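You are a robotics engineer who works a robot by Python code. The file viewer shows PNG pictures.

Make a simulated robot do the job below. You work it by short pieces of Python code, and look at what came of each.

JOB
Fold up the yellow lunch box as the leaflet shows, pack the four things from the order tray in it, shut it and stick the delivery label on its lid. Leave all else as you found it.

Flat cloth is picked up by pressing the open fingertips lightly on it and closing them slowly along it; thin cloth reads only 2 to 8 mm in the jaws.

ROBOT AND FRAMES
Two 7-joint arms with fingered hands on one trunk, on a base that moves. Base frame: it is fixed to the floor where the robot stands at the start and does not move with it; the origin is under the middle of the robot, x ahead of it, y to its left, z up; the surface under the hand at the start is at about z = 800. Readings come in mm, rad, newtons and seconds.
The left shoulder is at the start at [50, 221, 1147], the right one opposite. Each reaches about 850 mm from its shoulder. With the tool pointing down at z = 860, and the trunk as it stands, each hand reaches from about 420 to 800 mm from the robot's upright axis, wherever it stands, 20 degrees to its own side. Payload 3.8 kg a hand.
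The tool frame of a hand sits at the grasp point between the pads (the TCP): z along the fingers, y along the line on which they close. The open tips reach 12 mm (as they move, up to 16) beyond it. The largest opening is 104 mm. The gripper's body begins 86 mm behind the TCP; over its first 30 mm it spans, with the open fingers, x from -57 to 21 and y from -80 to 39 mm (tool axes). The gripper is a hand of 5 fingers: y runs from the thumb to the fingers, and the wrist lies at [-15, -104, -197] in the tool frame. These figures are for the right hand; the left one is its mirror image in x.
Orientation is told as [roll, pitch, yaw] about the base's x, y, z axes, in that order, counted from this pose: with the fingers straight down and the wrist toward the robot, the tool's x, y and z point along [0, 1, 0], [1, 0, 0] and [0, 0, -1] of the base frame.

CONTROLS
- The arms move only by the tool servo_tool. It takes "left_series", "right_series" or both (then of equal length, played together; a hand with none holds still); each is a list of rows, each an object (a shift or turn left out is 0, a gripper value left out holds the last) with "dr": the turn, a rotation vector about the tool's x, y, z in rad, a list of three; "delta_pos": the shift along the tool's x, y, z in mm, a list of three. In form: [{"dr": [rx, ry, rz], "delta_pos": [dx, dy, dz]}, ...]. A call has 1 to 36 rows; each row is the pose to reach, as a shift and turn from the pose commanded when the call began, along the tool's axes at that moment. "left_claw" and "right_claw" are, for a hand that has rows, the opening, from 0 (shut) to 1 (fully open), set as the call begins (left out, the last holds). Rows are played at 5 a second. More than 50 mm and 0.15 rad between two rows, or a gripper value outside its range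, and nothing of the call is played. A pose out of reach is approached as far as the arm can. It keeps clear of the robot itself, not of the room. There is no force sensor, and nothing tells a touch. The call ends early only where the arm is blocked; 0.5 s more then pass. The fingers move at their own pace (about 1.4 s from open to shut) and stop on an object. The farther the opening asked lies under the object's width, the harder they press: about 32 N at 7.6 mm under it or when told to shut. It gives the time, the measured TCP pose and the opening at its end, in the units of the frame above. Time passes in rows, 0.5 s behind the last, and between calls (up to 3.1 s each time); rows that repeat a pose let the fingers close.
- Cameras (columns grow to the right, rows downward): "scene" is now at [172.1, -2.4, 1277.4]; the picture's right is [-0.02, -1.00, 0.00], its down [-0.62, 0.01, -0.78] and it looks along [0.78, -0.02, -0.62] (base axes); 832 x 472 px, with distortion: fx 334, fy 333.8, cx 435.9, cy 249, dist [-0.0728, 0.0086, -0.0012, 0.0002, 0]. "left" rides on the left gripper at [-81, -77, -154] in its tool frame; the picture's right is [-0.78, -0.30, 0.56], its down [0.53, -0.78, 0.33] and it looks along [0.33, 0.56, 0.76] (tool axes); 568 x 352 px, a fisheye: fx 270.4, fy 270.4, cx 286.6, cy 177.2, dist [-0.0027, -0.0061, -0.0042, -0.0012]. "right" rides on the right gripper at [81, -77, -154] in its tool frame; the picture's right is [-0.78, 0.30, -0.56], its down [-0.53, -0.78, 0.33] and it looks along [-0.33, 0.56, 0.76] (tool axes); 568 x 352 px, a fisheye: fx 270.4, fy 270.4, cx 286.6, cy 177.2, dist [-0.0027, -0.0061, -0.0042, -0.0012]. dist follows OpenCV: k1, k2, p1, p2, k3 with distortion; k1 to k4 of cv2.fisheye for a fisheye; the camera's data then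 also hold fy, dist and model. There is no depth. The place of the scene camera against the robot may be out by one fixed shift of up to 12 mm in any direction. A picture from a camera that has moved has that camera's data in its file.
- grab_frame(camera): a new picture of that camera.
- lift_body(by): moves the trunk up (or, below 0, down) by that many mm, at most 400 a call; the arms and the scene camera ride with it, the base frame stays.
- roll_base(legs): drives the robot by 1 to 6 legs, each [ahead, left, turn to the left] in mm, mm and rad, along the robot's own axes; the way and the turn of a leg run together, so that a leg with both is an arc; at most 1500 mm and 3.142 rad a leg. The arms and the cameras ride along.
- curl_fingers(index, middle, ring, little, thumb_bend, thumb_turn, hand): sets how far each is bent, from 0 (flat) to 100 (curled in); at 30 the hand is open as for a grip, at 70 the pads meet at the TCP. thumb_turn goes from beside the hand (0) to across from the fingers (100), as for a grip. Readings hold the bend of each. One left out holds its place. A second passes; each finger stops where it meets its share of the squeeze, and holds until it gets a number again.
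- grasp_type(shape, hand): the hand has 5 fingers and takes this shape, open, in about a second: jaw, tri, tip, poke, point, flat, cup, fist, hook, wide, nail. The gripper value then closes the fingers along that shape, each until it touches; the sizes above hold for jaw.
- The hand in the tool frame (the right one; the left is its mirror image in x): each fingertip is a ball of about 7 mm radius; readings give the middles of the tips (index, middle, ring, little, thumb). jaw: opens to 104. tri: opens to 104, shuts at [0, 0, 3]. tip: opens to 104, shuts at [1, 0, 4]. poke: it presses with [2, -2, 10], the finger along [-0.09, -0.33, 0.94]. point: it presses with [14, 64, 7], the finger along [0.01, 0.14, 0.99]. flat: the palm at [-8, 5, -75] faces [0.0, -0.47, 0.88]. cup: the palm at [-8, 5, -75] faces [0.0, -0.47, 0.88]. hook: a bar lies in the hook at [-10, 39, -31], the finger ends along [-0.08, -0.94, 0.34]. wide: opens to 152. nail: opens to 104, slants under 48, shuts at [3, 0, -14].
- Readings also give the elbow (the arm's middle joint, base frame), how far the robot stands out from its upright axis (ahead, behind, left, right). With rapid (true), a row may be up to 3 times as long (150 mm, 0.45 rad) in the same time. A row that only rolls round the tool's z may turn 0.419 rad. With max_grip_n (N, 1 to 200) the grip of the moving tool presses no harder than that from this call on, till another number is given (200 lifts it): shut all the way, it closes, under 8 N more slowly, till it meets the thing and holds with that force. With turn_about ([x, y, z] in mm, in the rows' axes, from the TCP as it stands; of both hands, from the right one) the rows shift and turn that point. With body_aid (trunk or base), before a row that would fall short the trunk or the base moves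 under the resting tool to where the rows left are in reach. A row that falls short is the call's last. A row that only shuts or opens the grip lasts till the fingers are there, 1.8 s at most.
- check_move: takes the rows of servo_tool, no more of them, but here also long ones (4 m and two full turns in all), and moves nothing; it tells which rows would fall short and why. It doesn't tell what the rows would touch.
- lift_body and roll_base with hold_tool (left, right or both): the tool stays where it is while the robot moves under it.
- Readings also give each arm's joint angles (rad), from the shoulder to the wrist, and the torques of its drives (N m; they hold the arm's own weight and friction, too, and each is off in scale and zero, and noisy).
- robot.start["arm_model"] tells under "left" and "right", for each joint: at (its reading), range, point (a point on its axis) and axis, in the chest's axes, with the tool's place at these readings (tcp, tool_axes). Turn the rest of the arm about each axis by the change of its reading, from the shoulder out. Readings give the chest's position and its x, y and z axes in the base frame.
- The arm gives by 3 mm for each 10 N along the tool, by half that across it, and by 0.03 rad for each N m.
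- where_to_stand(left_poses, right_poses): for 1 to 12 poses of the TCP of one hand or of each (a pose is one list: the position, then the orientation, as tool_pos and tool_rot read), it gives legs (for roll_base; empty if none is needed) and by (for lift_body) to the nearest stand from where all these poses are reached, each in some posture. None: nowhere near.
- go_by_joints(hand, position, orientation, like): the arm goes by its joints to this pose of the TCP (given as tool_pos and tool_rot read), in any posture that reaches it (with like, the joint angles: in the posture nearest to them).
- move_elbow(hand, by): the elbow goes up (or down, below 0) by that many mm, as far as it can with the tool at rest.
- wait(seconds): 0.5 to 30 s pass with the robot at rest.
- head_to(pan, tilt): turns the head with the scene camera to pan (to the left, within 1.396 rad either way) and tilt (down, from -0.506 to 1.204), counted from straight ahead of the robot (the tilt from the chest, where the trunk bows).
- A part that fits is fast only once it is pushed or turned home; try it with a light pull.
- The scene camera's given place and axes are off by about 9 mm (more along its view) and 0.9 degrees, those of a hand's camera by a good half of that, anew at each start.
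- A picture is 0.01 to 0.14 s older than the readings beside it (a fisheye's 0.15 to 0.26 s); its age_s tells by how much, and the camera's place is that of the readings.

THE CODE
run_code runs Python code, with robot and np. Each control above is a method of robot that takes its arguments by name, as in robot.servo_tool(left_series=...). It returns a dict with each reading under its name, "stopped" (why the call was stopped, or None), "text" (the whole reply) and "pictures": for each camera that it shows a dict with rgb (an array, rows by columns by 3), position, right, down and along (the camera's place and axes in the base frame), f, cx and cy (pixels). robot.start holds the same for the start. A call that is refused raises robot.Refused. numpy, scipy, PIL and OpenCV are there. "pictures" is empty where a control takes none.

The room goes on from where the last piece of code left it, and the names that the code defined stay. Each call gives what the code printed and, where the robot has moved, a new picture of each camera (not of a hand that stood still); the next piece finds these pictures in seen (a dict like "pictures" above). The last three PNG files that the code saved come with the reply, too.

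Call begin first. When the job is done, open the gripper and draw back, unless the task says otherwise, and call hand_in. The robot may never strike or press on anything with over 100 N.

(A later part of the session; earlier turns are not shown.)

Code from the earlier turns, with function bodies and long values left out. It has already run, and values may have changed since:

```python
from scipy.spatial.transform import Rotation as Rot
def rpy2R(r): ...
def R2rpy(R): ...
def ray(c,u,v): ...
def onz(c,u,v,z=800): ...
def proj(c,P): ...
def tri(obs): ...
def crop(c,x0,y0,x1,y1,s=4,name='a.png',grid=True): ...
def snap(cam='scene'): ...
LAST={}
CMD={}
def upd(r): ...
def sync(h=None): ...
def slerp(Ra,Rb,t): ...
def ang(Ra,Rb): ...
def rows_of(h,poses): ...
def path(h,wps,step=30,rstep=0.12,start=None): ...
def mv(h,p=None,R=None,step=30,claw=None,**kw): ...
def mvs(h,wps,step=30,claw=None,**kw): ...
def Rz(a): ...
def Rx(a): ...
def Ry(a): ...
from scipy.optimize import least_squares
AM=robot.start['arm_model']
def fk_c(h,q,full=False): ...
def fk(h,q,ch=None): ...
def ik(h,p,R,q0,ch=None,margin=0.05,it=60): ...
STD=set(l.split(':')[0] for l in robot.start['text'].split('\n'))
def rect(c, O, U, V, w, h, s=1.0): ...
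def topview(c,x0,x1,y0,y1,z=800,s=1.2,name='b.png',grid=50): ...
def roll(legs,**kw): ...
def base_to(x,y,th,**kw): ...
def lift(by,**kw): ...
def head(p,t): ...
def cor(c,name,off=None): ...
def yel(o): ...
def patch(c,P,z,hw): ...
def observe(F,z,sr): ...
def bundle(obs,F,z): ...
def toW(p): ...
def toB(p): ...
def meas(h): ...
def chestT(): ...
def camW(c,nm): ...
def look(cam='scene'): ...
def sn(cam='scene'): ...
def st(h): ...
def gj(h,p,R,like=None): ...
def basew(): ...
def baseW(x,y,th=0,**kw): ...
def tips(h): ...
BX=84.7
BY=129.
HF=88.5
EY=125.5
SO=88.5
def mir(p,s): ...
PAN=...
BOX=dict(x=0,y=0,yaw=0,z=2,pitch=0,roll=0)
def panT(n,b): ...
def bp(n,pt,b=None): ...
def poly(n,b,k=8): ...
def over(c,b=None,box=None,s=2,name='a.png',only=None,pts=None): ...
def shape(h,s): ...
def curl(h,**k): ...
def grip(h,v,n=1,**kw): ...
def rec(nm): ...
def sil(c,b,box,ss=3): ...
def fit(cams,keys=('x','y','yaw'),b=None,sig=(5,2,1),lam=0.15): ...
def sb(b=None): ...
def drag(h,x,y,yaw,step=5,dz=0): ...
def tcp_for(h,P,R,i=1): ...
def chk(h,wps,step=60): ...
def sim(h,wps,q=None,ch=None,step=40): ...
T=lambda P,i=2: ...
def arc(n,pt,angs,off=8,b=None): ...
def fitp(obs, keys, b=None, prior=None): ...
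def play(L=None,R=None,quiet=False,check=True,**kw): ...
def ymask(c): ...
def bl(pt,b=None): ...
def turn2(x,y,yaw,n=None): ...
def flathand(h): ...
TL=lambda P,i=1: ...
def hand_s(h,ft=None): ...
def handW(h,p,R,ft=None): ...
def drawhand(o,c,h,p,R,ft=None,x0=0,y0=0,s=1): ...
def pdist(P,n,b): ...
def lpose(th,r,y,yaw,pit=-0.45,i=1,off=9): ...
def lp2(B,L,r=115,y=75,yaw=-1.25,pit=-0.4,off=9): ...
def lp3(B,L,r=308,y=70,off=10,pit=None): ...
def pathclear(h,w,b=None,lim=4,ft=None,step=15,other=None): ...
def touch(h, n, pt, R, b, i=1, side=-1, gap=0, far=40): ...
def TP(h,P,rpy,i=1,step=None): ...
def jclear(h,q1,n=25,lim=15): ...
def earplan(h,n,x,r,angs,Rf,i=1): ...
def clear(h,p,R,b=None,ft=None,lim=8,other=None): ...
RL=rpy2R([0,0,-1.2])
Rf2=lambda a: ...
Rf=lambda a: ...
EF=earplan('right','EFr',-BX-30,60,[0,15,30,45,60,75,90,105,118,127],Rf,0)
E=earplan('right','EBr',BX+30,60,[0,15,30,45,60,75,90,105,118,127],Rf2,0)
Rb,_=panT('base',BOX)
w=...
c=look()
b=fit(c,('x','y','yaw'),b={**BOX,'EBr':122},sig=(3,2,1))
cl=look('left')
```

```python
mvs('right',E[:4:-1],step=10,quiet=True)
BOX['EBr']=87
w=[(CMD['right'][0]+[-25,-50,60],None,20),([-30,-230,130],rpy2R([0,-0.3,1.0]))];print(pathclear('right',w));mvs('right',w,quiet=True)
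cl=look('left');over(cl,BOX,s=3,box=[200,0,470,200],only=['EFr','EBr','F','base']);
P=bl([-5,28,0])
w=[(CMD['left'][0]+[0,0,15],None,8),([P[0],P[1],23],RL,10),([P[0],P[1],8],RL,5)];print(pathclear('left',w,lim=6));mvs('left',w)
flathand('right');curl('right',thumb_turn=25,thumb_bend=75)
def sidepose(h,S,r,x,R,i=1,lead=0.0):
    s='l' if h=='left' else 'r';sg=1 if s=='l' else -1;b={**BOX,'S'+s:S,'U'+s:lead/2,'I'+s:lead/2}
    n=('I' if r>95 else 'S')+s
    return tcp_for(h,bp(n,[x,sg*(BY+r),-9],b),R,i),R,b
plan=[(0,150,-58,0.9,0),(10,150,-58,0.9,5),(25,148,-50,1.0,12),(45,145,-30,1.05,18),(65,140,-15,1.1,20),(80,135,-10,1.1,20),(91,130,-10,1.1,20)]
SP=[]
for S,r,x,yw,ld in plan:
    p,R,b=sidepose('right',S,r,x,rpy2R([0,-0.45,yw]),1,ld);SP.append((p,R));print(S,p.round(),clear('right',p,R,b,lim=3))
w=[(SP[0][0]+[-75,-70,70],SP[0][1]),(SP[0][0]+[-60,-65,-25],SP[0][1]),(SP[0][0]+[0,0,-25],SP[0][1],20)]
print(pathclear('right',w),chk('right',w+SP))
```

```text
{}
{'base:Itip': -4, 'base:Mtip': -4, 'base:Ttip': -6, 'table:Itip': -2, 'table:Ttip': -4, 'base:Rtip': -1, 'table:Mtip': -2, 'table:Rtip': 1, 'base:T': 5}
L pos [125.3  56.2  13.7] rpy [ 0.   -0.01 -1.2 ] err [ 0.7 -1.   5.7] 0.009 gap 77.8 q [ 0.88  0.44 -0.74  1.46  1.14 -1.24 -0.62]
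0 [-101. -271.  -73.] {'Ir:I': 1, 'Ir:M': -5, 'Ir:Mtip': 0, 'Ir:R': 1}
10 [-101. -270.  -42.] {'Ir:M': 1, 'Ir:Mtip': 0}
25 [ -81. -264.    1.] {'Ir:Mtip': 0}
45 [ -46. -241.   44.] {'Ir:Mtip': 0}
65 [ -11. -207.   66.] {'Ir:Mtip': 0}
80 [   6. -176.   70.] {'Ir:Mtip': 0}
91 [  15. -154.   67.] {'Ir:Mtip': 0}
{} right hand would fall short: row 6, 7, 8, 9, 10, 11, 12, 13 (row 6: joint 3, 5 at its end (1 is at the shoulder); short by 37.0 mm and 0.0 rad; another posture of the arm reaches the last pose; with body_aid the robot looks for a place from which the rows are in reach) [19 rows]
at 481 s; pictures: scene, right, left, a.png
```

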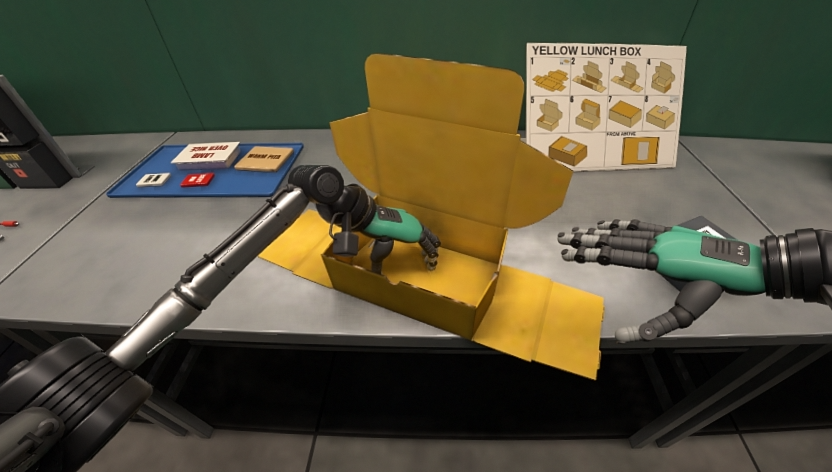

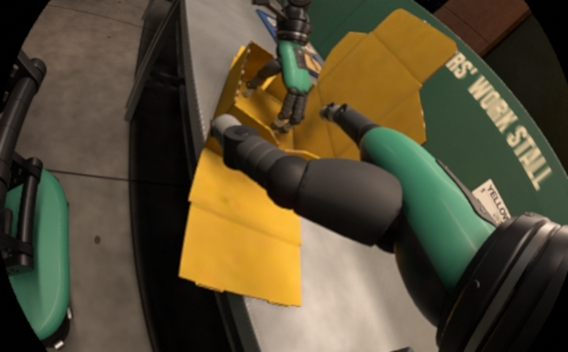

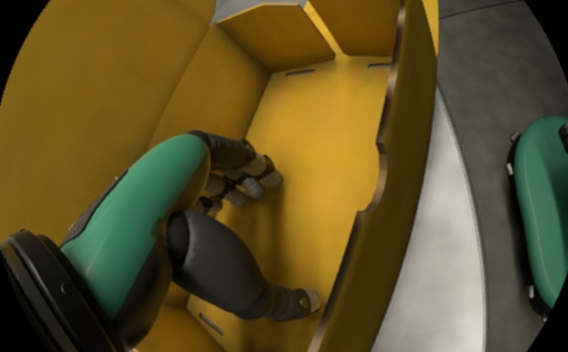

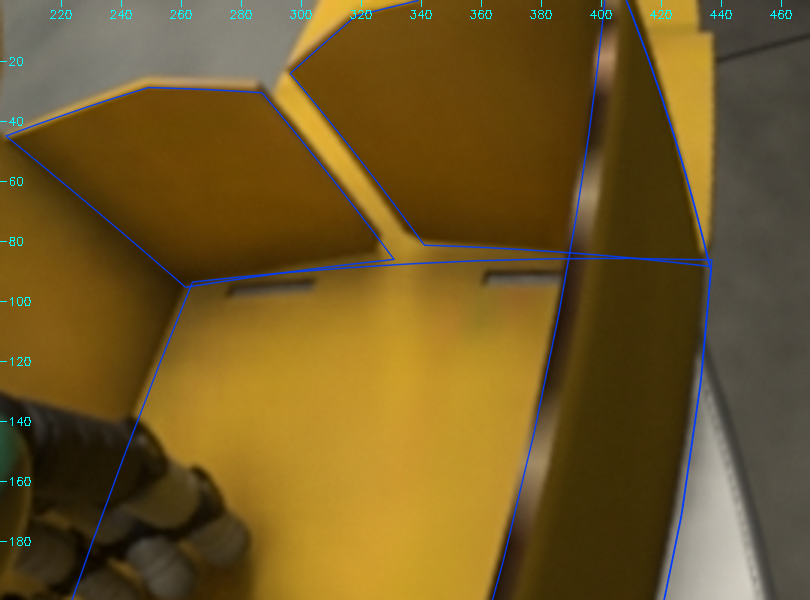

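```python
BOX['EBr']=86
cl_=CMD['left']
baseW(-510,0,0,hold_tool='left');CMD['left']=cl_;print(st('left'),st('right'))
c=look();BOX.update(fit(c,('x','y','yaw'),sig=(3,2,1)));sb()
for pit,y0 in[(-0.45,0.9),(-0.4,0.7),(-0.3,0.7),(-0.3,0.9)]:
    SP=[sidepose('right',S,r,x,rpy2R([0,pit,yw-0.9+y0]),1,ld)[:2] for S,r,x,yw,ld in plan]
    w=[(SP[0][0]+[-75,-70,90],SP[0][1]),(SP[0][0]+[-65,-70,-30],SP[0][1]),(SP[0][0]+[0,0,-30],SP[0][1],20)]
    print(pit,y0,pathclear('right',w),chk('right',w+SP)[:100],sim('right',w[:2]),sim('right',w+SP))
```

```text
[] None [-82.6, 155.3, 0.144]
base [-511.448   -1.265   -0.   ]
L pos [123.6  55.   14.8] rpy [ 0.01 -0.01 -1.2 ] err [-1.  -2.2  6.8] 0.011 gap 79.2 q [ 1.11  0.23 -0.73  0.94  1.19 -1.22 -0.87] R pos [-114.3 -232.3  129.8] rpy [ 0.  -0.3  1. ] err [0. 0. 0.] 0.000 gap 90.4 q [ 0.95  1.75 -1.07  2.26  2.28 -0.54 -0.97]
{'x': 119.7, 'y': 29.3, 'yaw': -0.384, 'z': 2.0, 'pitch': 0.0, 'roll': 0.0, 'F': 90.7, 'Sl': -0.6, 'B': 91.0, 'L': -1.2, 'Dl': 0.0, 'EBl': 85.0, 'EFl': 86.0, 'EFr': 84.0, 'EBr': 86.0}
-0.45 0.9 {} right hand would fall short: row 5, 6, 7, 8, 9, 10, 11, 12, 13, 14, 15, 16, 17 (row 5: joint 3, 5 at (np.float64(78.9), np.float64(0.05), array([ 1.87,  1.82, -2.52,  1.9 ,  2.81, -0.53, -2.02]), array([-511., -511.,  315.])) (np.float64(104.8), np.float64(0.05), array([ 0.43,  0.67, -0.24,  1.74,  1.54, -1.07, -0.9 ]), array([-366., -399.,  132.]))
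-0.4 0.7 {} right hand would fall short: row 5, 6, 7, 8, 9, 10, 11, 12, 13 (row 5: joint 3, 5 at its end (1 is a (np.float64(63.3), np.float64(0.05), array([ 1.83,  1.9 , -2.52,  2.03,  2.81, -0.31, -1.97]), array([-535., -506.,  315.])) (np.float64(86.5), np.float64(0.05), array([ 0.36,  0.82, -0.33,  1.96,  1.32, -0.85, -0.5 ]), array([-388., -431.,  153.]))
-0.3 0.7 {} right hand would fall short: row 6, 7, 8, 9, 10, 11, 12 (row 6: joint 3, 5 at its end (1 is at the s (np.float64(26.3), np.float64(0.05), array([ 1.8 ,  1.84, -2.52,  2.03,  2.81, -0.25, -1.94]), array([-520., -510.,  318.])) (np.float64(41.5), np.float64(0.05), array([-0.78,  2.24,  0.43,  1.98,  0.74,  0.11,  0.94]), array([-292., -445.,  442.]))
-0.3 0.9 {} right hand would fall short: row 6, 7, 8, 9, 10, 11, 12 (row 6: joint 3, 5 at its end (1 is at the s (np.float64(23.4), np.float64(0.05), array([ 1.84,  1.74, -2.52,  1.88,  2.81, -0.47, -1.99]), array([-488., -515.,  320.])) (np.float64(40.0), np.float64(0.05), array([ 0.58,  0.81, -0.4 ,  1.78,  1.51, -1.09, -0.72]), array([-347., -426.,  168.]))
at 484 s; pictures: scene, right
```

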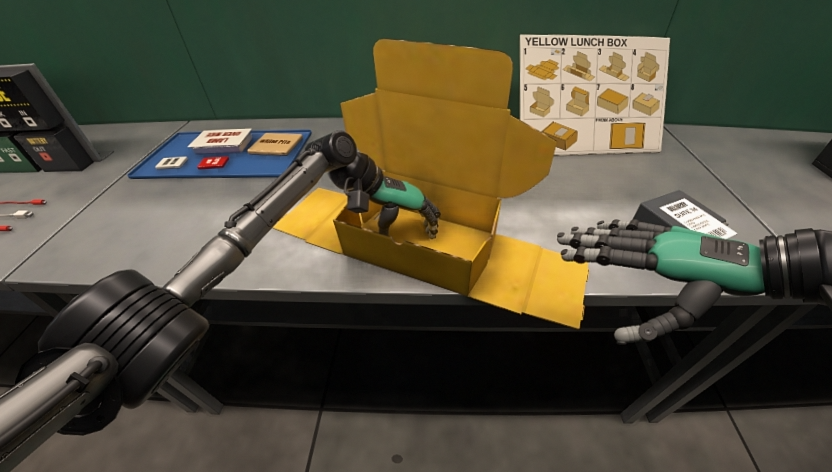

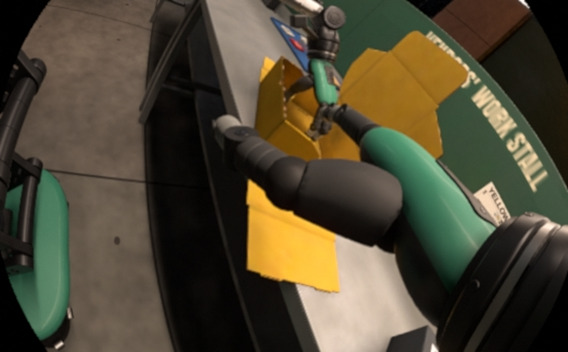

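```python
def elbow(h,by):
    r=upd(robot.move_elbow(hand=h,by=by));print([l for l in r['text'].split('\n') if l.split(':')[0] not in STD],st(h),toW(LAST[h+'_elbow']).round())
mv('right',[-90,-300,70],rpy2R([0,-0.3,0.8]))
elbow('right',-150)
for pit,y0 in[(-0.45,0.9),(-0.4,0.7),(-0.3,0.7)]:
    SP=[sidepose('right',S,r,x,rpy2R([0,pit,yw-0.9+y0]),1,ld)[:2] for S,r,x,yw,ld in plan]
    w=[(SP[0][0]+[-65,-70,70],SP[0][1]),(SP[0][0]+[-65,-70,-30],SP[0][1]),(SP[0][0]+[0,0,-30],SP[0][1],20)]
    print(pit,y0,pathclear('right',w),chk('right',w+SP)[:100],sim('right',w[:2])[:3])
```

```text
R pos [ -88.2 -297.2   68.8] rpy [ 0.  -0.3  0.8] err [ 1.8  2.8 -1.2] 0.004 gap 90.4 q [ 0.92  1.74 -1.23  2.11  2.41 -0.38 -1.16]
['right hand out of reach, approached as far as the arm can: row 1'] R pos [ -88.4 -297.7   69.2] rpy [-0.  -0.3  0.8] err [ 1.6  2.3 -0.8] 0.005 gap 90.4 q [ 2.35  1.87 -2.48  2.11  1.91 -0.62 -0.83] [-501. -509.  286.]
-0.45 0.9 {} right hand would fall short: row 3, 4, 5, 6, 7, 8, 9, 10, 11, 12, 13, 14 (row 3: joint 3, 5 at its e (np.float64(75.6), np.float64(0.05), array([ 1.87,  1.83, -2.52,  1.9 ,  2.81, -0.54, -2.03]))
-0.4 0.7 {} right hand would fall short: row 4, 5, 6, 7, 8, 9, 10, 11 (row 4: joint 3, 5 at its end (1 is at the (np.float64(59.8), np.float64(0.05), array([ 1.83,  1.91, -2.52,  2.03,  2.81, -0.32, -1.97]))
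-0.3 0.7 {} right hand would fall short: row 4, 5, 6, 7, 8, 9, 10 (row 4: joint 3, 5 at its end (1 is at the sho (np.float64(23.0), np.float64(0.05), array([ 1.81,  1.85, -2.52,  2.02,  2.81, -0.26, -1.95]))
at 488 s; pictures: scene, right
```

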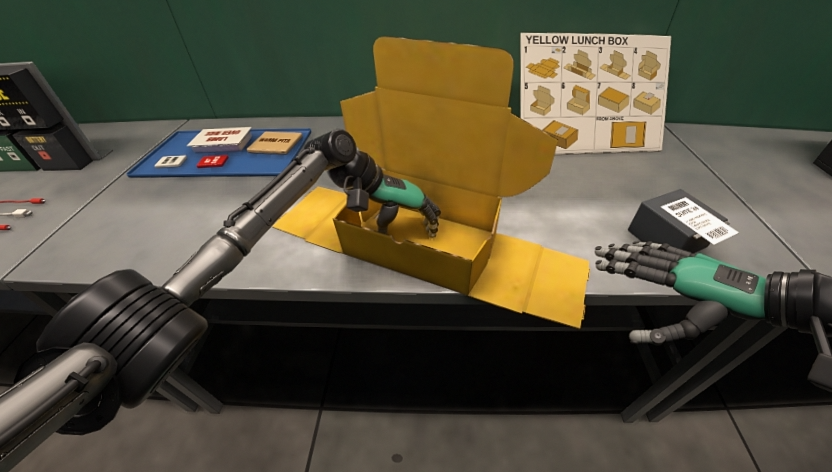

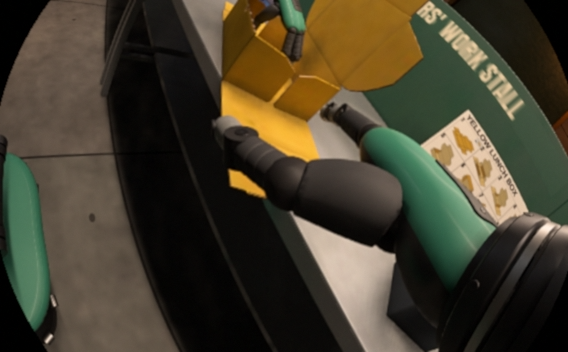

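```python
def ik2(h,p,R,q0,w=0.02):
    lo,hi=np.array(AM[h]['range']).T;q0=np.array(q0,float)
    def f(q):
        P,RR,pts,_=fk(h,q);return np.r_[(P-p)/300,Rot.from_matrix(R@RR.T).as_rotvec(),(q-q0)*w]
    s=least_squares(f,np.clip(q0,lo+.06,hi-.06),bounds=(lo+.05,hi-.05));P,RR,pts,_=fk(h,s.x)
    return s.x,round(np.linalg.norm(P-p),1),round(ang(R,RR),3),pts[3].round()
SP=[sidepose('right',S,r,x,rpy2R([0,-0.4,yw-0.2]),1,ld)[:2] for S,r,x,yw,ld in plan]
p0=SP[0][0]+[-60,-70,110]
o=ik2('right',p0,SP[0][1],[-0.6,0.8,0.2,2.1,1.7,-0.6,-1.0]);print(p0,o,jclear('right',o[0]))
print(ik2('right',SP[0][0]+[-60,-70,-30],SP[0][1],o[0]))
```

```text
[-175.136 -328.174   41.363] (array([-0.808,  0.657,  0.735,  2.242,  1.8  , -0.873, -1.063]), np.float64(0.1), np.float64(0.0), array([-625., -416.,  200.])) ({}, array([ 95.,  94.,  92.,  94., 105., 121., 124., 103.,  69.]))
(array([-0.591,  0.537,  0.404,  1.888,  1.766, -0.842, -1.429]), np.float64(0.1), np.float64(0.0), array([-603., -381.,  145.]))
at 488 s; pictures: none, as the robot has not moved
```

```python
gj('right',p0,SP[0][1],o[0])
w=[(SP[0][0]+[-60,-70,-30],SP[0][1]),(SP[0][0]+[0,0,-30],SP[0][1],20)]
print(pathclear('right',w),chk('right',w+SP))
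mvs('right',w)
mvs('right',SP[:4],step=8)
c=look();b=fit(c,('x','y','yaw','Sr','Ir'),b={**BOX,'Sr':45,'Ur':8,'Ir':8},sig=(5,3,2,1));sb(b);over(c,b);
```

```text
R pos [-174.6 -328.3   41. ] rpy [-0.  -0.4  0.7] err [ 0.5 -0.2 -0.4] 0.005 gap 90.4 q [-0.77  0.62  0.72  2.23  1.77 -0.91 -1.06]
{} every row is in reach [15 rows]
R pos [-115.4 -257.4  -99.2] rpy [-0.  -0.4  0.7] err [-0.3  0.8 -0.6] 0.002 gap 90.4 q [-0.39  0.59  0.14  1.9   1.53 -0.68 -1.17]
R pos [ -60.6 -229.1   47.6] rpy [ 0.   -0.4   0.85] err [ 0.4  1.4 -1.1] 0.004 gap 90.3 q [-0.13  0.84  0.13  2.08  1.5  -0.87 -0.74]
{'x': 124.4, 'y': 28.2, 'yaw': -0.362, 'z': 2.0, 'pitch': 0.0, 'roll': 0.0, 'F': 90.7, 'Sl': -0.6, 'B': 91.0, 'L': -1.2, 'Dl': 0.0, 'EBl': 85.0, 'EFl': 86.0, 'EFr': 84.0, 'EBr': 86.0, 'Sr': 46.1, 'Ur': 8.0, 'Ir': 5.5}
at 502 s; pictures: scene, right, a.png
```

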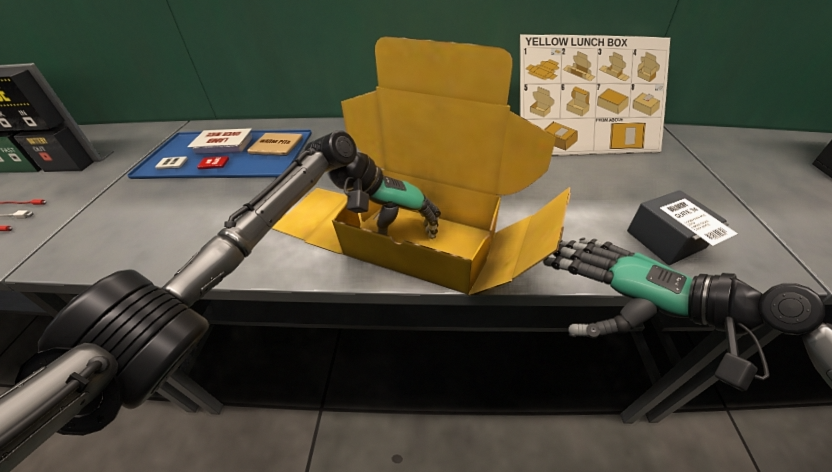

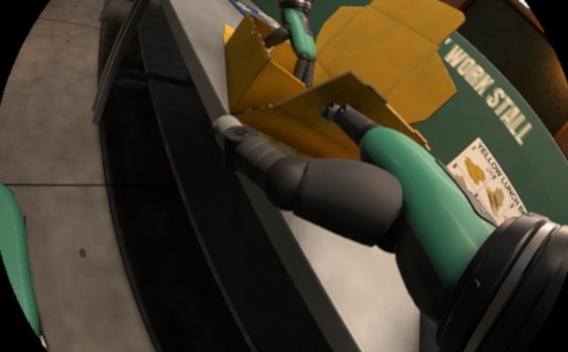

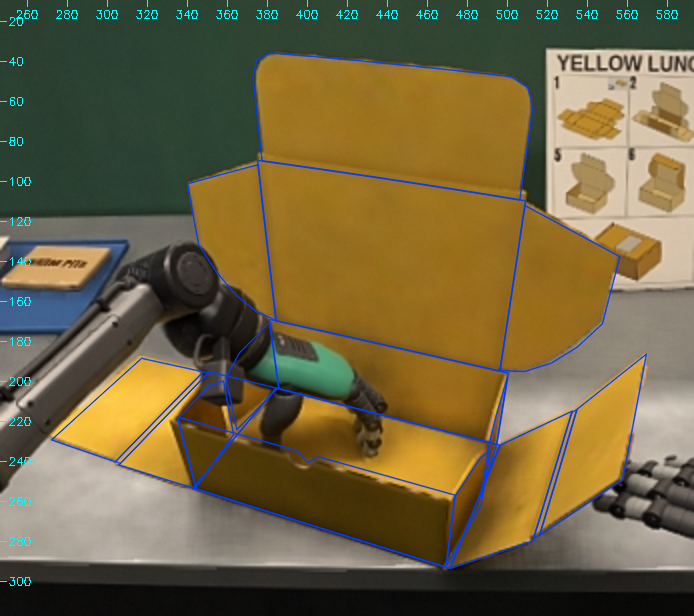

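```python
cr=look('right')
BOX.update(fit([c,cr],('x','y','yaw','Sr','Ir','B','L','Dr'),b=b,sig=(2,1)));sb();over(cr,box=[200,0,500,220],s=4);
Rb,tb=panT('base',BOX);print((bp('Dr',PAN['Dr'][3])-tb)@Rb)
```

```text
{'x': 123.5, 'y': 29.1, 'yaw': -0.363, 'z': 2.0, 'pitch': 0.0, 'roll': 0.0, 'F': 90.7, 'Sl': -0.6, 'B': 89.9, 'L': -1.0, 'Dl': 0.0, 'EBl': 85.0, 'EFl': 86.0, 'EFr': 84.0, 'EBr': 86.0, 'Sr': 46.5, 'Ur': 8.0, 'Ir': 4.5, 'Dr': -2.0}
[[  84.912 -117.5     91.3  ]
 [  85.799 -139.986   96.283]
 [  86.861 -161.973  111.266]
 [  87.953 -180.961  133.249]
 [  89.018 -196.451  160.233]
 [  90.177 -196.451  220.222]
 [  87.925 -117.5    247.271]]
at 502 s; pictures: a.png
```

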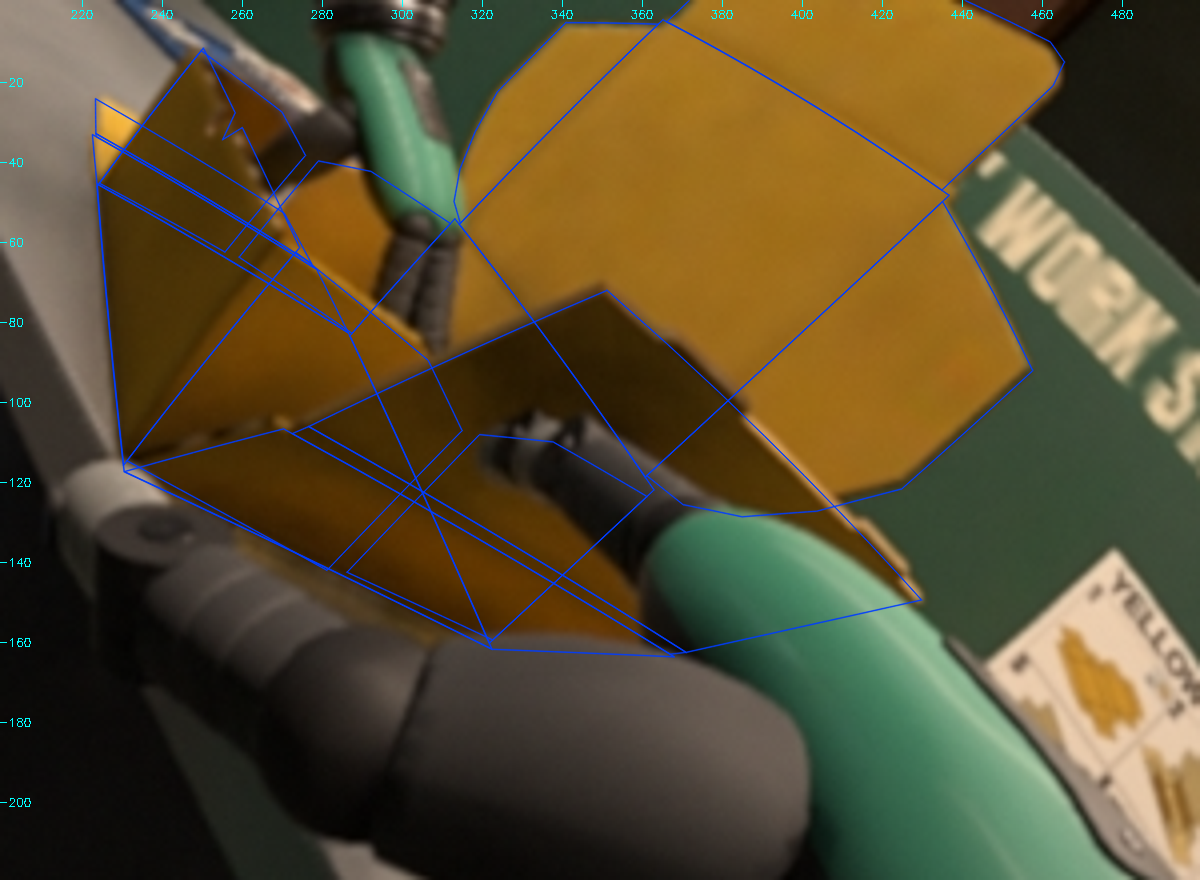

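```python
BOX.update(Dr=0)
SP=[sidepose('right',S,r,x,rpy2R([0,-0.4,yw-0.2]),1,ld)[:2] for S,r,x,yw,ld in plan[4:]]
mvs('right',SP,step=7)
c=look();cl=look('left');b=fit(c,('x','y','yaw','Sr','Ir'),b={**BOX,'Sr':90,'Ur':10,'Ir':8},sig=(5,3,2,1));sb(b);over(c,b,s=3);over(cl,b,box=[200,0,470,200],s=3,name='b.png',only=['Sr','Ir','EFr','EBr']);
```

```text
R pos [   4.1 -146.3   69.4] rpy [ 0.  -0.4  0.9] err [-1.1 -0.6 -0.6] 0.002 gap 90.8 q [ 0.34  0.73 -0.26  1.94  1.28 -0.92 -0.55]
{'x': 154.6, 'y': 96.7, 'yaw': -0.446, 'z': 2.0, 'pitch': 0.0, 'roll': 0.0, 'F': 90.7, 'Sl': -0.6, 'B': 89.9, 'L': -1.0, 'Dl': 0.0, 'EBl': 85.0, 'EFl': 86.0, 'EFr': 84.0, 'EBr': 86.0, 'Sr': 140.2, 'Ur': 10.0, 'Ir': 8.0, 'Dr': 0.0}
at 506 s; pictures: scene, right, a.png, b.png
```

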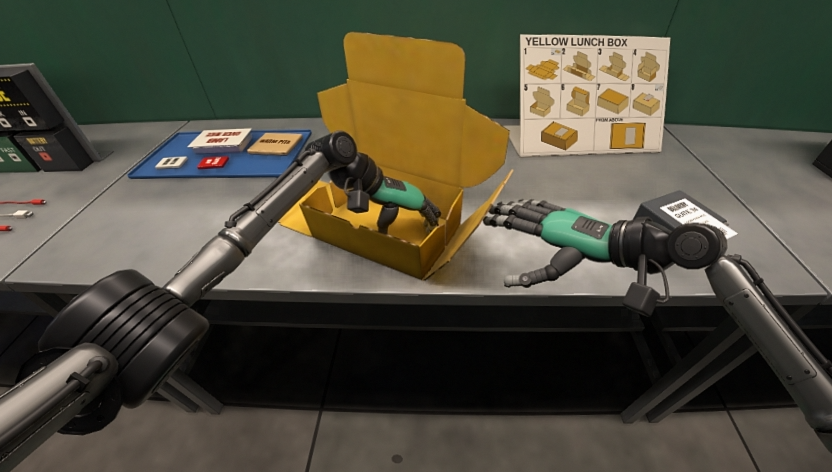

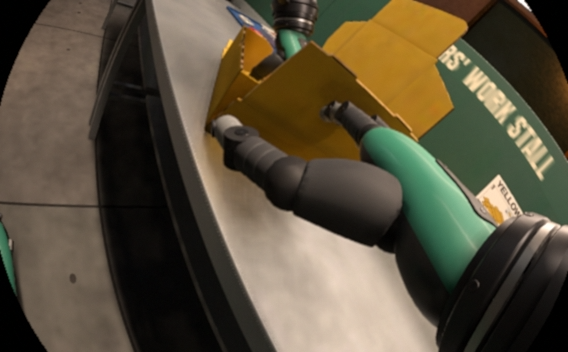

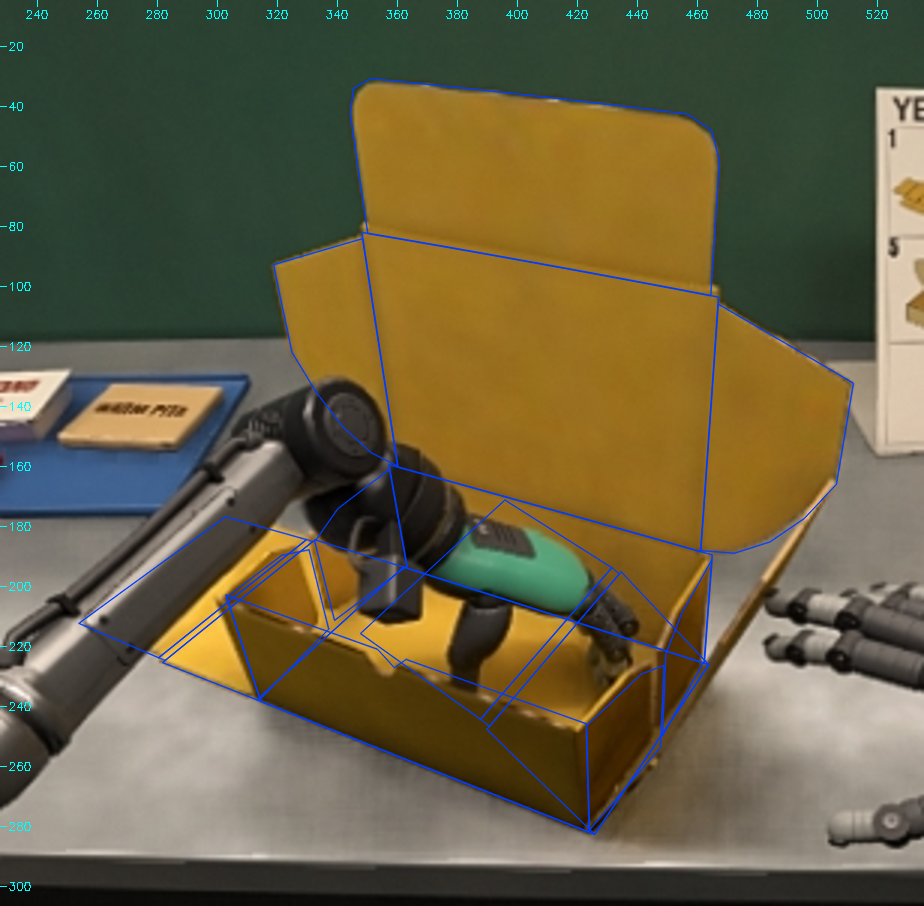

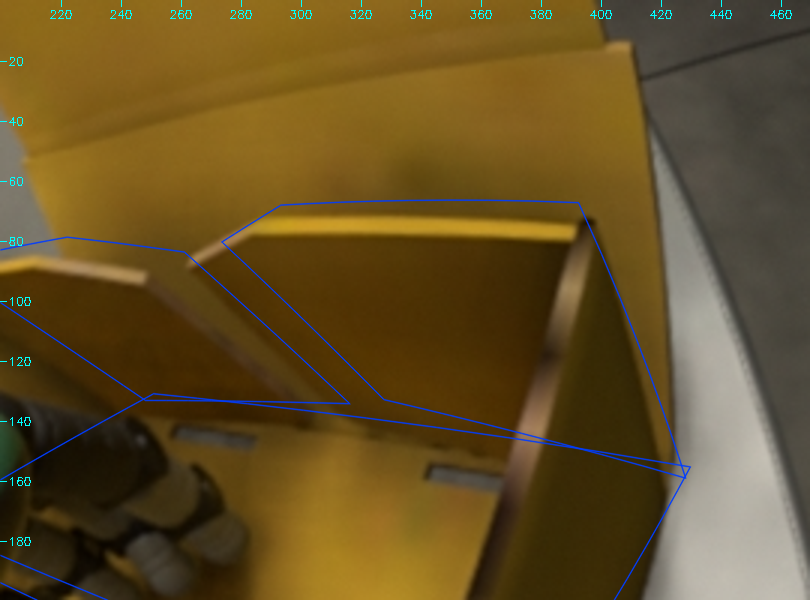

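```python
cr=look('right');print(st('left'),tips('left')[:,2],LAST['left_joint torques'])
b=fit([c,cr],('x','y','yaw','Sr','Ir','B','L','Dr'),b={**b,'Sr':55,'Ur':5,'Ir':5},sig=(3,2,1));sb(b)
over(cr,b,box=[180,0,480,200],s=4,only=[]);over(cl,b,box=[120,0,480,220],s=3,name='b.png',only=['Sr','Ir','EFr','EBr','Dr','B']);
over(c,b,box=[400,140,540,290],s=6,only=[],name='c.png');
```

```text
L pos [123.5  55.7  13.7] rpy [ 0.01 -0.01 -1.2 ] err [-1.1 -1.4  5.7] 0.011 gap 76.7 q [ 1.11  0.23 -0.73  0.94  1.19 -1.22 -0.87] [10.374 11.275 14.581 28.26  10.566] [18.12, -0.57, 4.1, 5.6, 0.6, 0.41, 0.02]
{'x': 158.2, 'y': 95.3, 'yaw': -0.437, 'z': 2.0, 'pitch': 0.0, 'roll': 0.0, 'F': 90.7, 'Sl': -0.6, 'B': 93.2, 'L': -5.5, 'Dl': 0.0, 'EBl': 85.0, 'EFl': 86.0, 'EFr': 84.0, 'EBr': 86.0, 'Sr': 64.3, 'Ur': 5.0, 'Ir': -0.9, 'Dr': -1.3}
at 506 s; pictures: a.png, b.png, c.png
```

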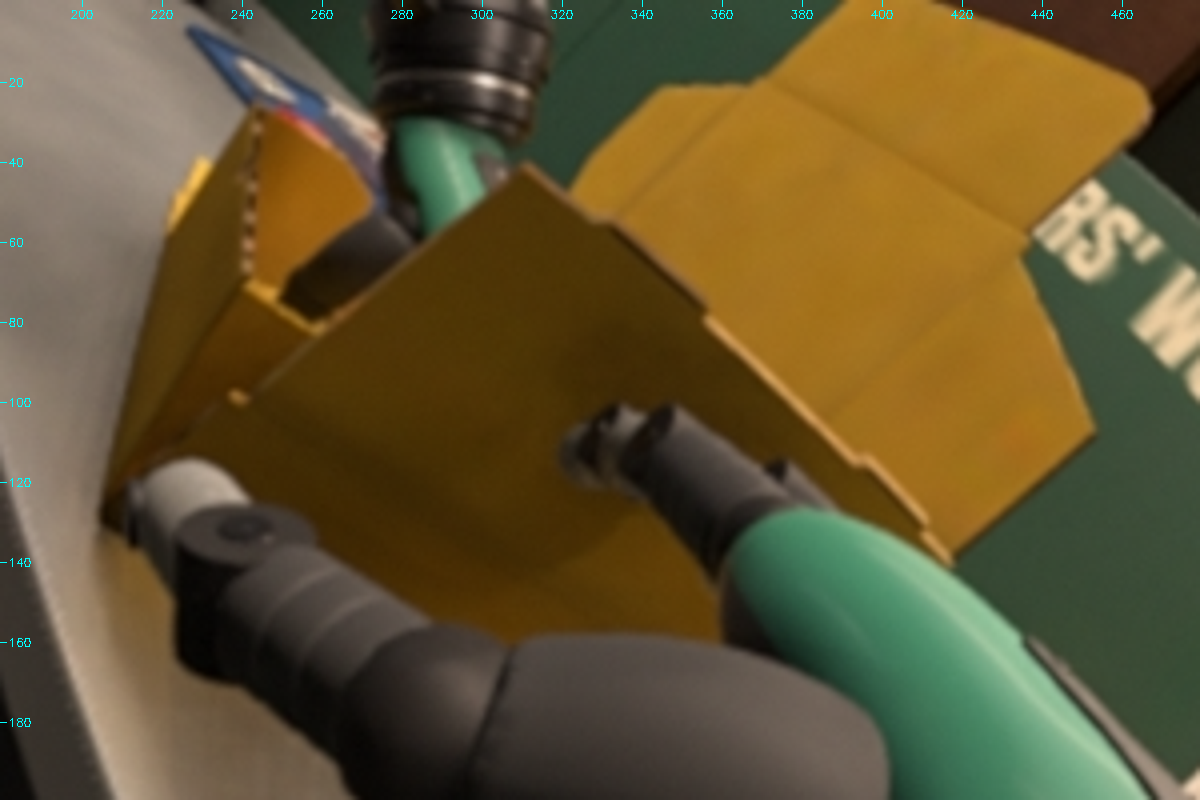

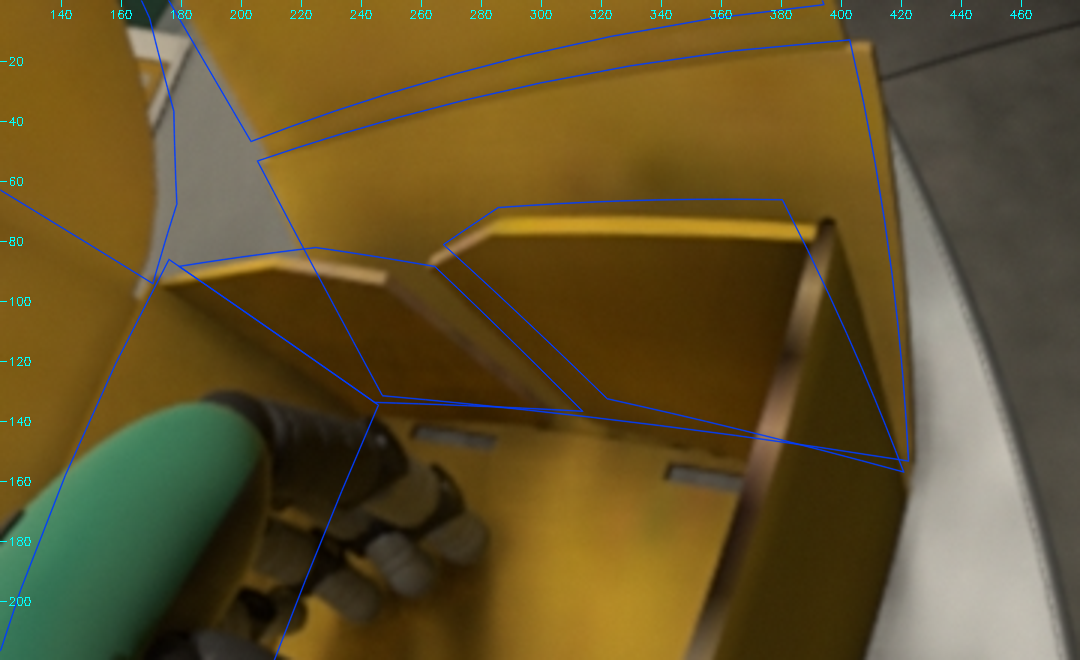

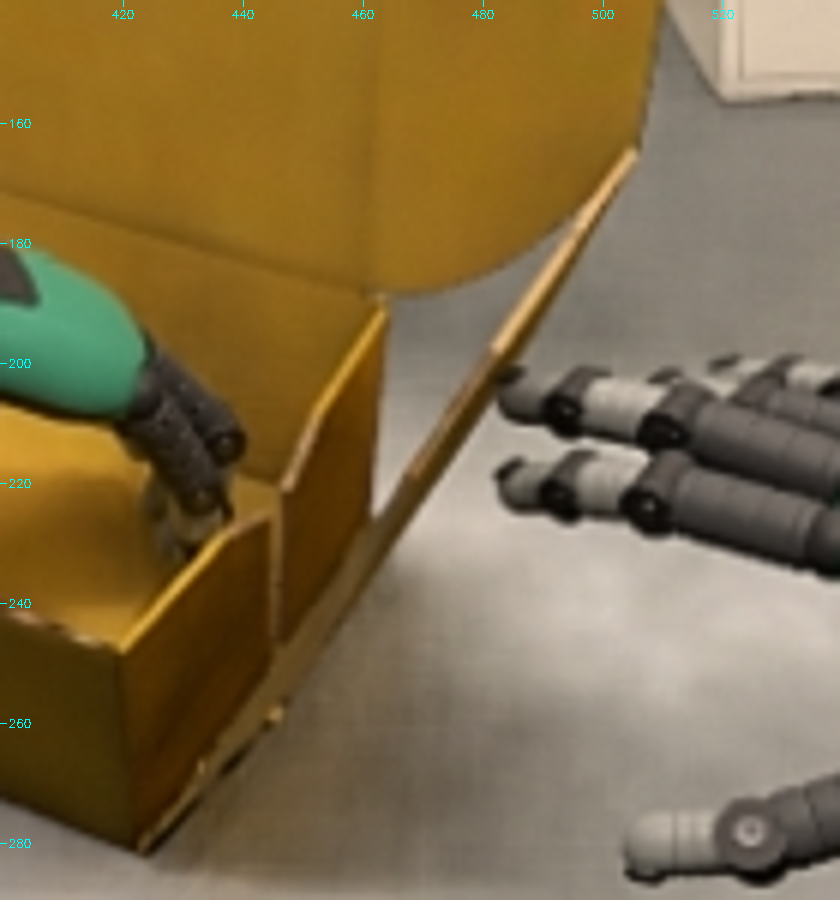

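```python
ob=[(c,'Sr',(-BX,-BY-SO),(446,258.5)),(c,'Ir',(-79.5,-310),(468,219)),(c,'Ir',(79.5,-310),(505,165)),(c,'Sr',(-BX,-BY),(423.5,281)),(cr,'Ir',(-79.5,-310),(311,42)),(cr,'Sr',(-BX,-BY-SO),(238,98)),(cr,'Sr',(-BX,-BY),(206,130)),(cr,'Ir',(79.5,-310),(417,140)),(c,'F',(-BX-HF,EY),(303,203.5)),(c,'F',(-BX,EY),(314,237.5)),(c,'F',(-BX-HF,-EY),(420,247))]
b=fitp(ob,['x','y','yaw','Sr','Ir','F','roll','z'],{**b,'Ur':3});sb(b)
Rb,tb=panT('Ir',b);print((tips('right')-tb)@Rb)
def torq(h,n=6):
    T=[]
    for i in range(n): upd(robot.wait(seconds=0.5));T.append(LAST[h+'_joint torques'])
    return np.mean(T,0)
t1=torq('left');print(t1)
```

```text
res [ 0.1 -1.7  2.2 -0.5  1.1 -0.4  0.9 -1.3 -2.  -1.2  1.   1.  -1.5  1.8 -1.9 -0.9 -1.8 -0.1  1.  -0.7 -0.5 -1.8]
{'x': 163.4, 'y': 99.0, 'yaw': -0.447, 'z': -1.8, 'pitch': 0.0, 'roll': -0.007, 'F': 87.1, 'Sl': -0.6, 'B': 93.2, 'L': -5.5, 'Dl': 0.0, 'EBl': 85.0, 'EFl': 86.0, 'EFr': 84.0, 'EBr': 86.0, 'Sr': 62.1, 'Ur': 3.0, 'Ir': 4.6, 'Dr': -1.3}
[[ -30.895 -278.784  -21.745]
 [ -11.489 -278.292  -11.615]
 [  12.908 -281.604  -29.764]
 [  27.777 -295.369  -54.26 ]
 [-111.732 -278.841  -90.231]]
[18.233 -0.487  4.4    5.828  0.555  0.417  0.027]
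at 511 s; pictures: scene
```

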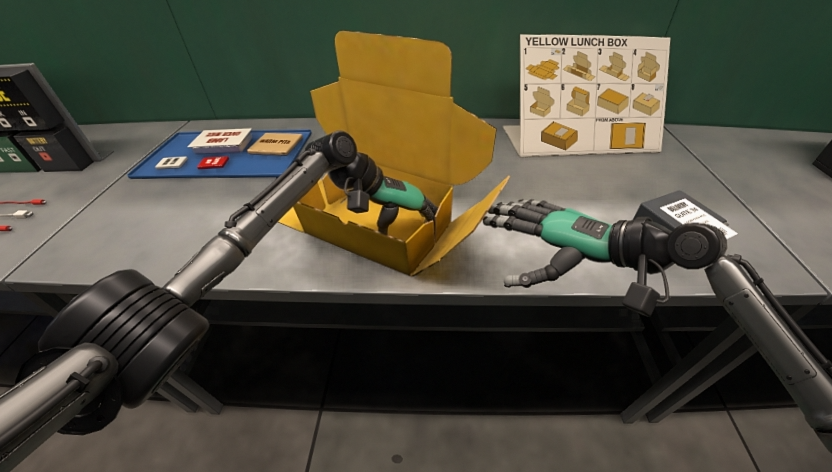

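```python
for i in range(3):
    c=look();b=fit(c,('x','y','yaw','Sr','B'),b={**b,'z':2,'roll':0,'L':-1,'F':90,'Ir':2,'Ur':2},sig=(5,3,2,1));print(LAST['t'],[round(b[k],3) for k in('x','y','yaw','Sr','B')],tips('left')[:,2],LAST['left_tool_pos'])
    upd(robot.wait(seconds=1))
cl=look('left');print(clear('left',*meas('left'),b,lim=6));over(c,b,s=3);over(cl,b,box=[120,0,480,352],s=2,name='b.png',only=[]);
```

```text
510.9 [169.292, 119.696, -0.452, 53.006, 90.14] [10.274 11.175 14.481 28.16  10.466] [537.6, 302.9, 813.6]
512.0 [168.47, 121.175, -0.46, 56.501, 90.008] [10.274 11.175 14.481 28.16  10.466] [537.6, 303.0, 813.6]
513.0 [168.673, 121.18, -0.461, 54.095, 89.97] [10.274 11.175 14.481 28.16  10.466] [537.6, 302.9, 813.6]
{'base:Itip': 1, 'base:Mtip': 2, 'base:Rtip': 5, 'base:Ttip': 1, 'EBr:I': 6, 'table:Itip': 3, 'table:Mtip': 4, 'table:Ttip': 3}
at 514 s; pictures: scene, a.png, b.png
```

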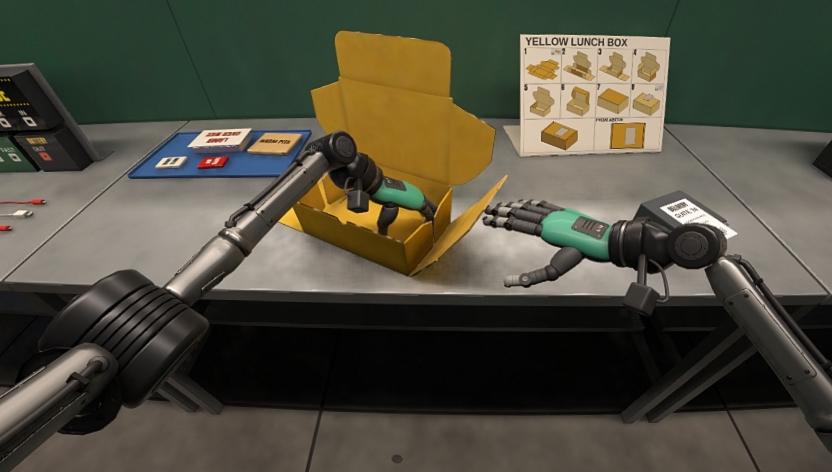

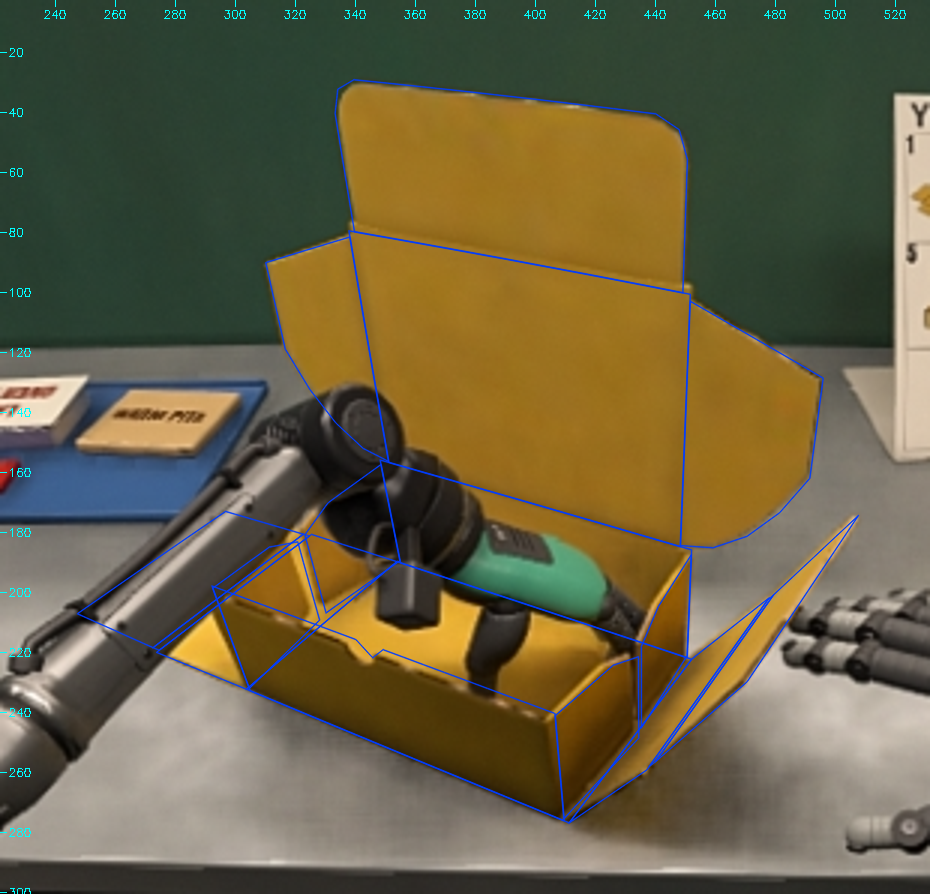

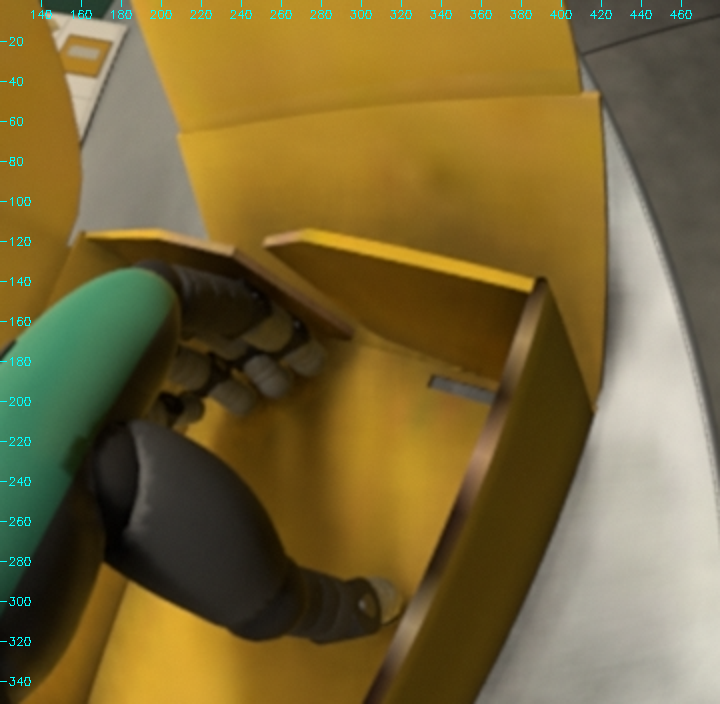

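```python
BOX.update(b);BOX.update(Sr=54,B=90,L=-1,Dr=0,Ur=2,Ir=2)
mvs('right',[(CMD['right'][0]+[-30,-40,0],None,15),([-60,-290,150],rpy2R([0,-0.3,0.6]))],quiet=True)
Rb,_=panT('base',BOX)
w=[(CMD['left'][0]+[0,0,12],None,8),(CMD['left'][0]+Rb@[8,30,30],None,10),(CMD['left'][0]+Rb@[0,40,140],None,20)];print(pathclear('left',w));mvs('left',w,quiet=True)
grip('left',0.5)
c=look();BOX.update(fit(c,('x','y','yaw','Sr'),sig=(3,2,1)));sb()
P=bp('F',[-BX-50,-20,-1]);RL=rpy2R([0,0,BOX['yaw']])
w=[([P[0],P[1],140],RL),(P,RL,20)];print(pathclear('left',w));mvs('left',w)
grip('left',0,2)
drag('left',130,50,-0.2,step=8)
c=look();BOX.update(fit(c,sig=(9,5,2,1)));sb();over(c);
```

```text
{'base:Itip': 1, 'base:Mtip': 2, 'base:Ttip': 2, 'table:Itip': 3, 'table:Ttip': 4}
{'x': 169.6, 'y': 121.6, 'yaw': -0.465, 'z': 2.0, 'pitch': 0.0, 'roll': 0.0, 'F': 90.0, 'Sl': -0.6, 'B': 90.0, 'L': -1.0, 'Dl': 0.0, 'EBl': 85.0, 'EFl': 86.0, 'EFr': 84.0, 'EBr': 86.0, 'Sr': 38.5, 'Ur': 2.0, 'Ir': 2.0, 'Dr': 0.0}
{}
L pos [ 84.5 138.   56.2] rpy [-0.   -0.01 -0.47] err [ 0.5 -4.1  4.2] 0.014 gap 51.9 q [ 0.86  0.59 -0.67  1.64  0.78 -1.22  0.16]
L pos [43.4 46.6 57.4] rpy [-0.01 -0.01 -0.2 ] err [ 1.3 -0.9  5.4] 0.013 gap 0.0 q [ 0.85  0.4  -0.81  1.78  0.41 -1.44  0.66]
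{'x': 129.7, 'y': 59.0, 'yaw': -0.08, 'z': 2.0, 'pitch': 0.0, 'roll': 0.0, 'F': 90.0, 'Sl': -0.6, 'B': 90.0, 'L': -1.0, 'Dl': 0.0, 'EBl': 85.0, 'EFl': 86.0, 'EFr': 84.0, 'EBr': 86.0, 'Sr': 38.5, 'Ur': 2.0, 'Ir': 2.0, 'Dr': 0.0}
at 529 s; pictures: scene, right, left, a.png
```

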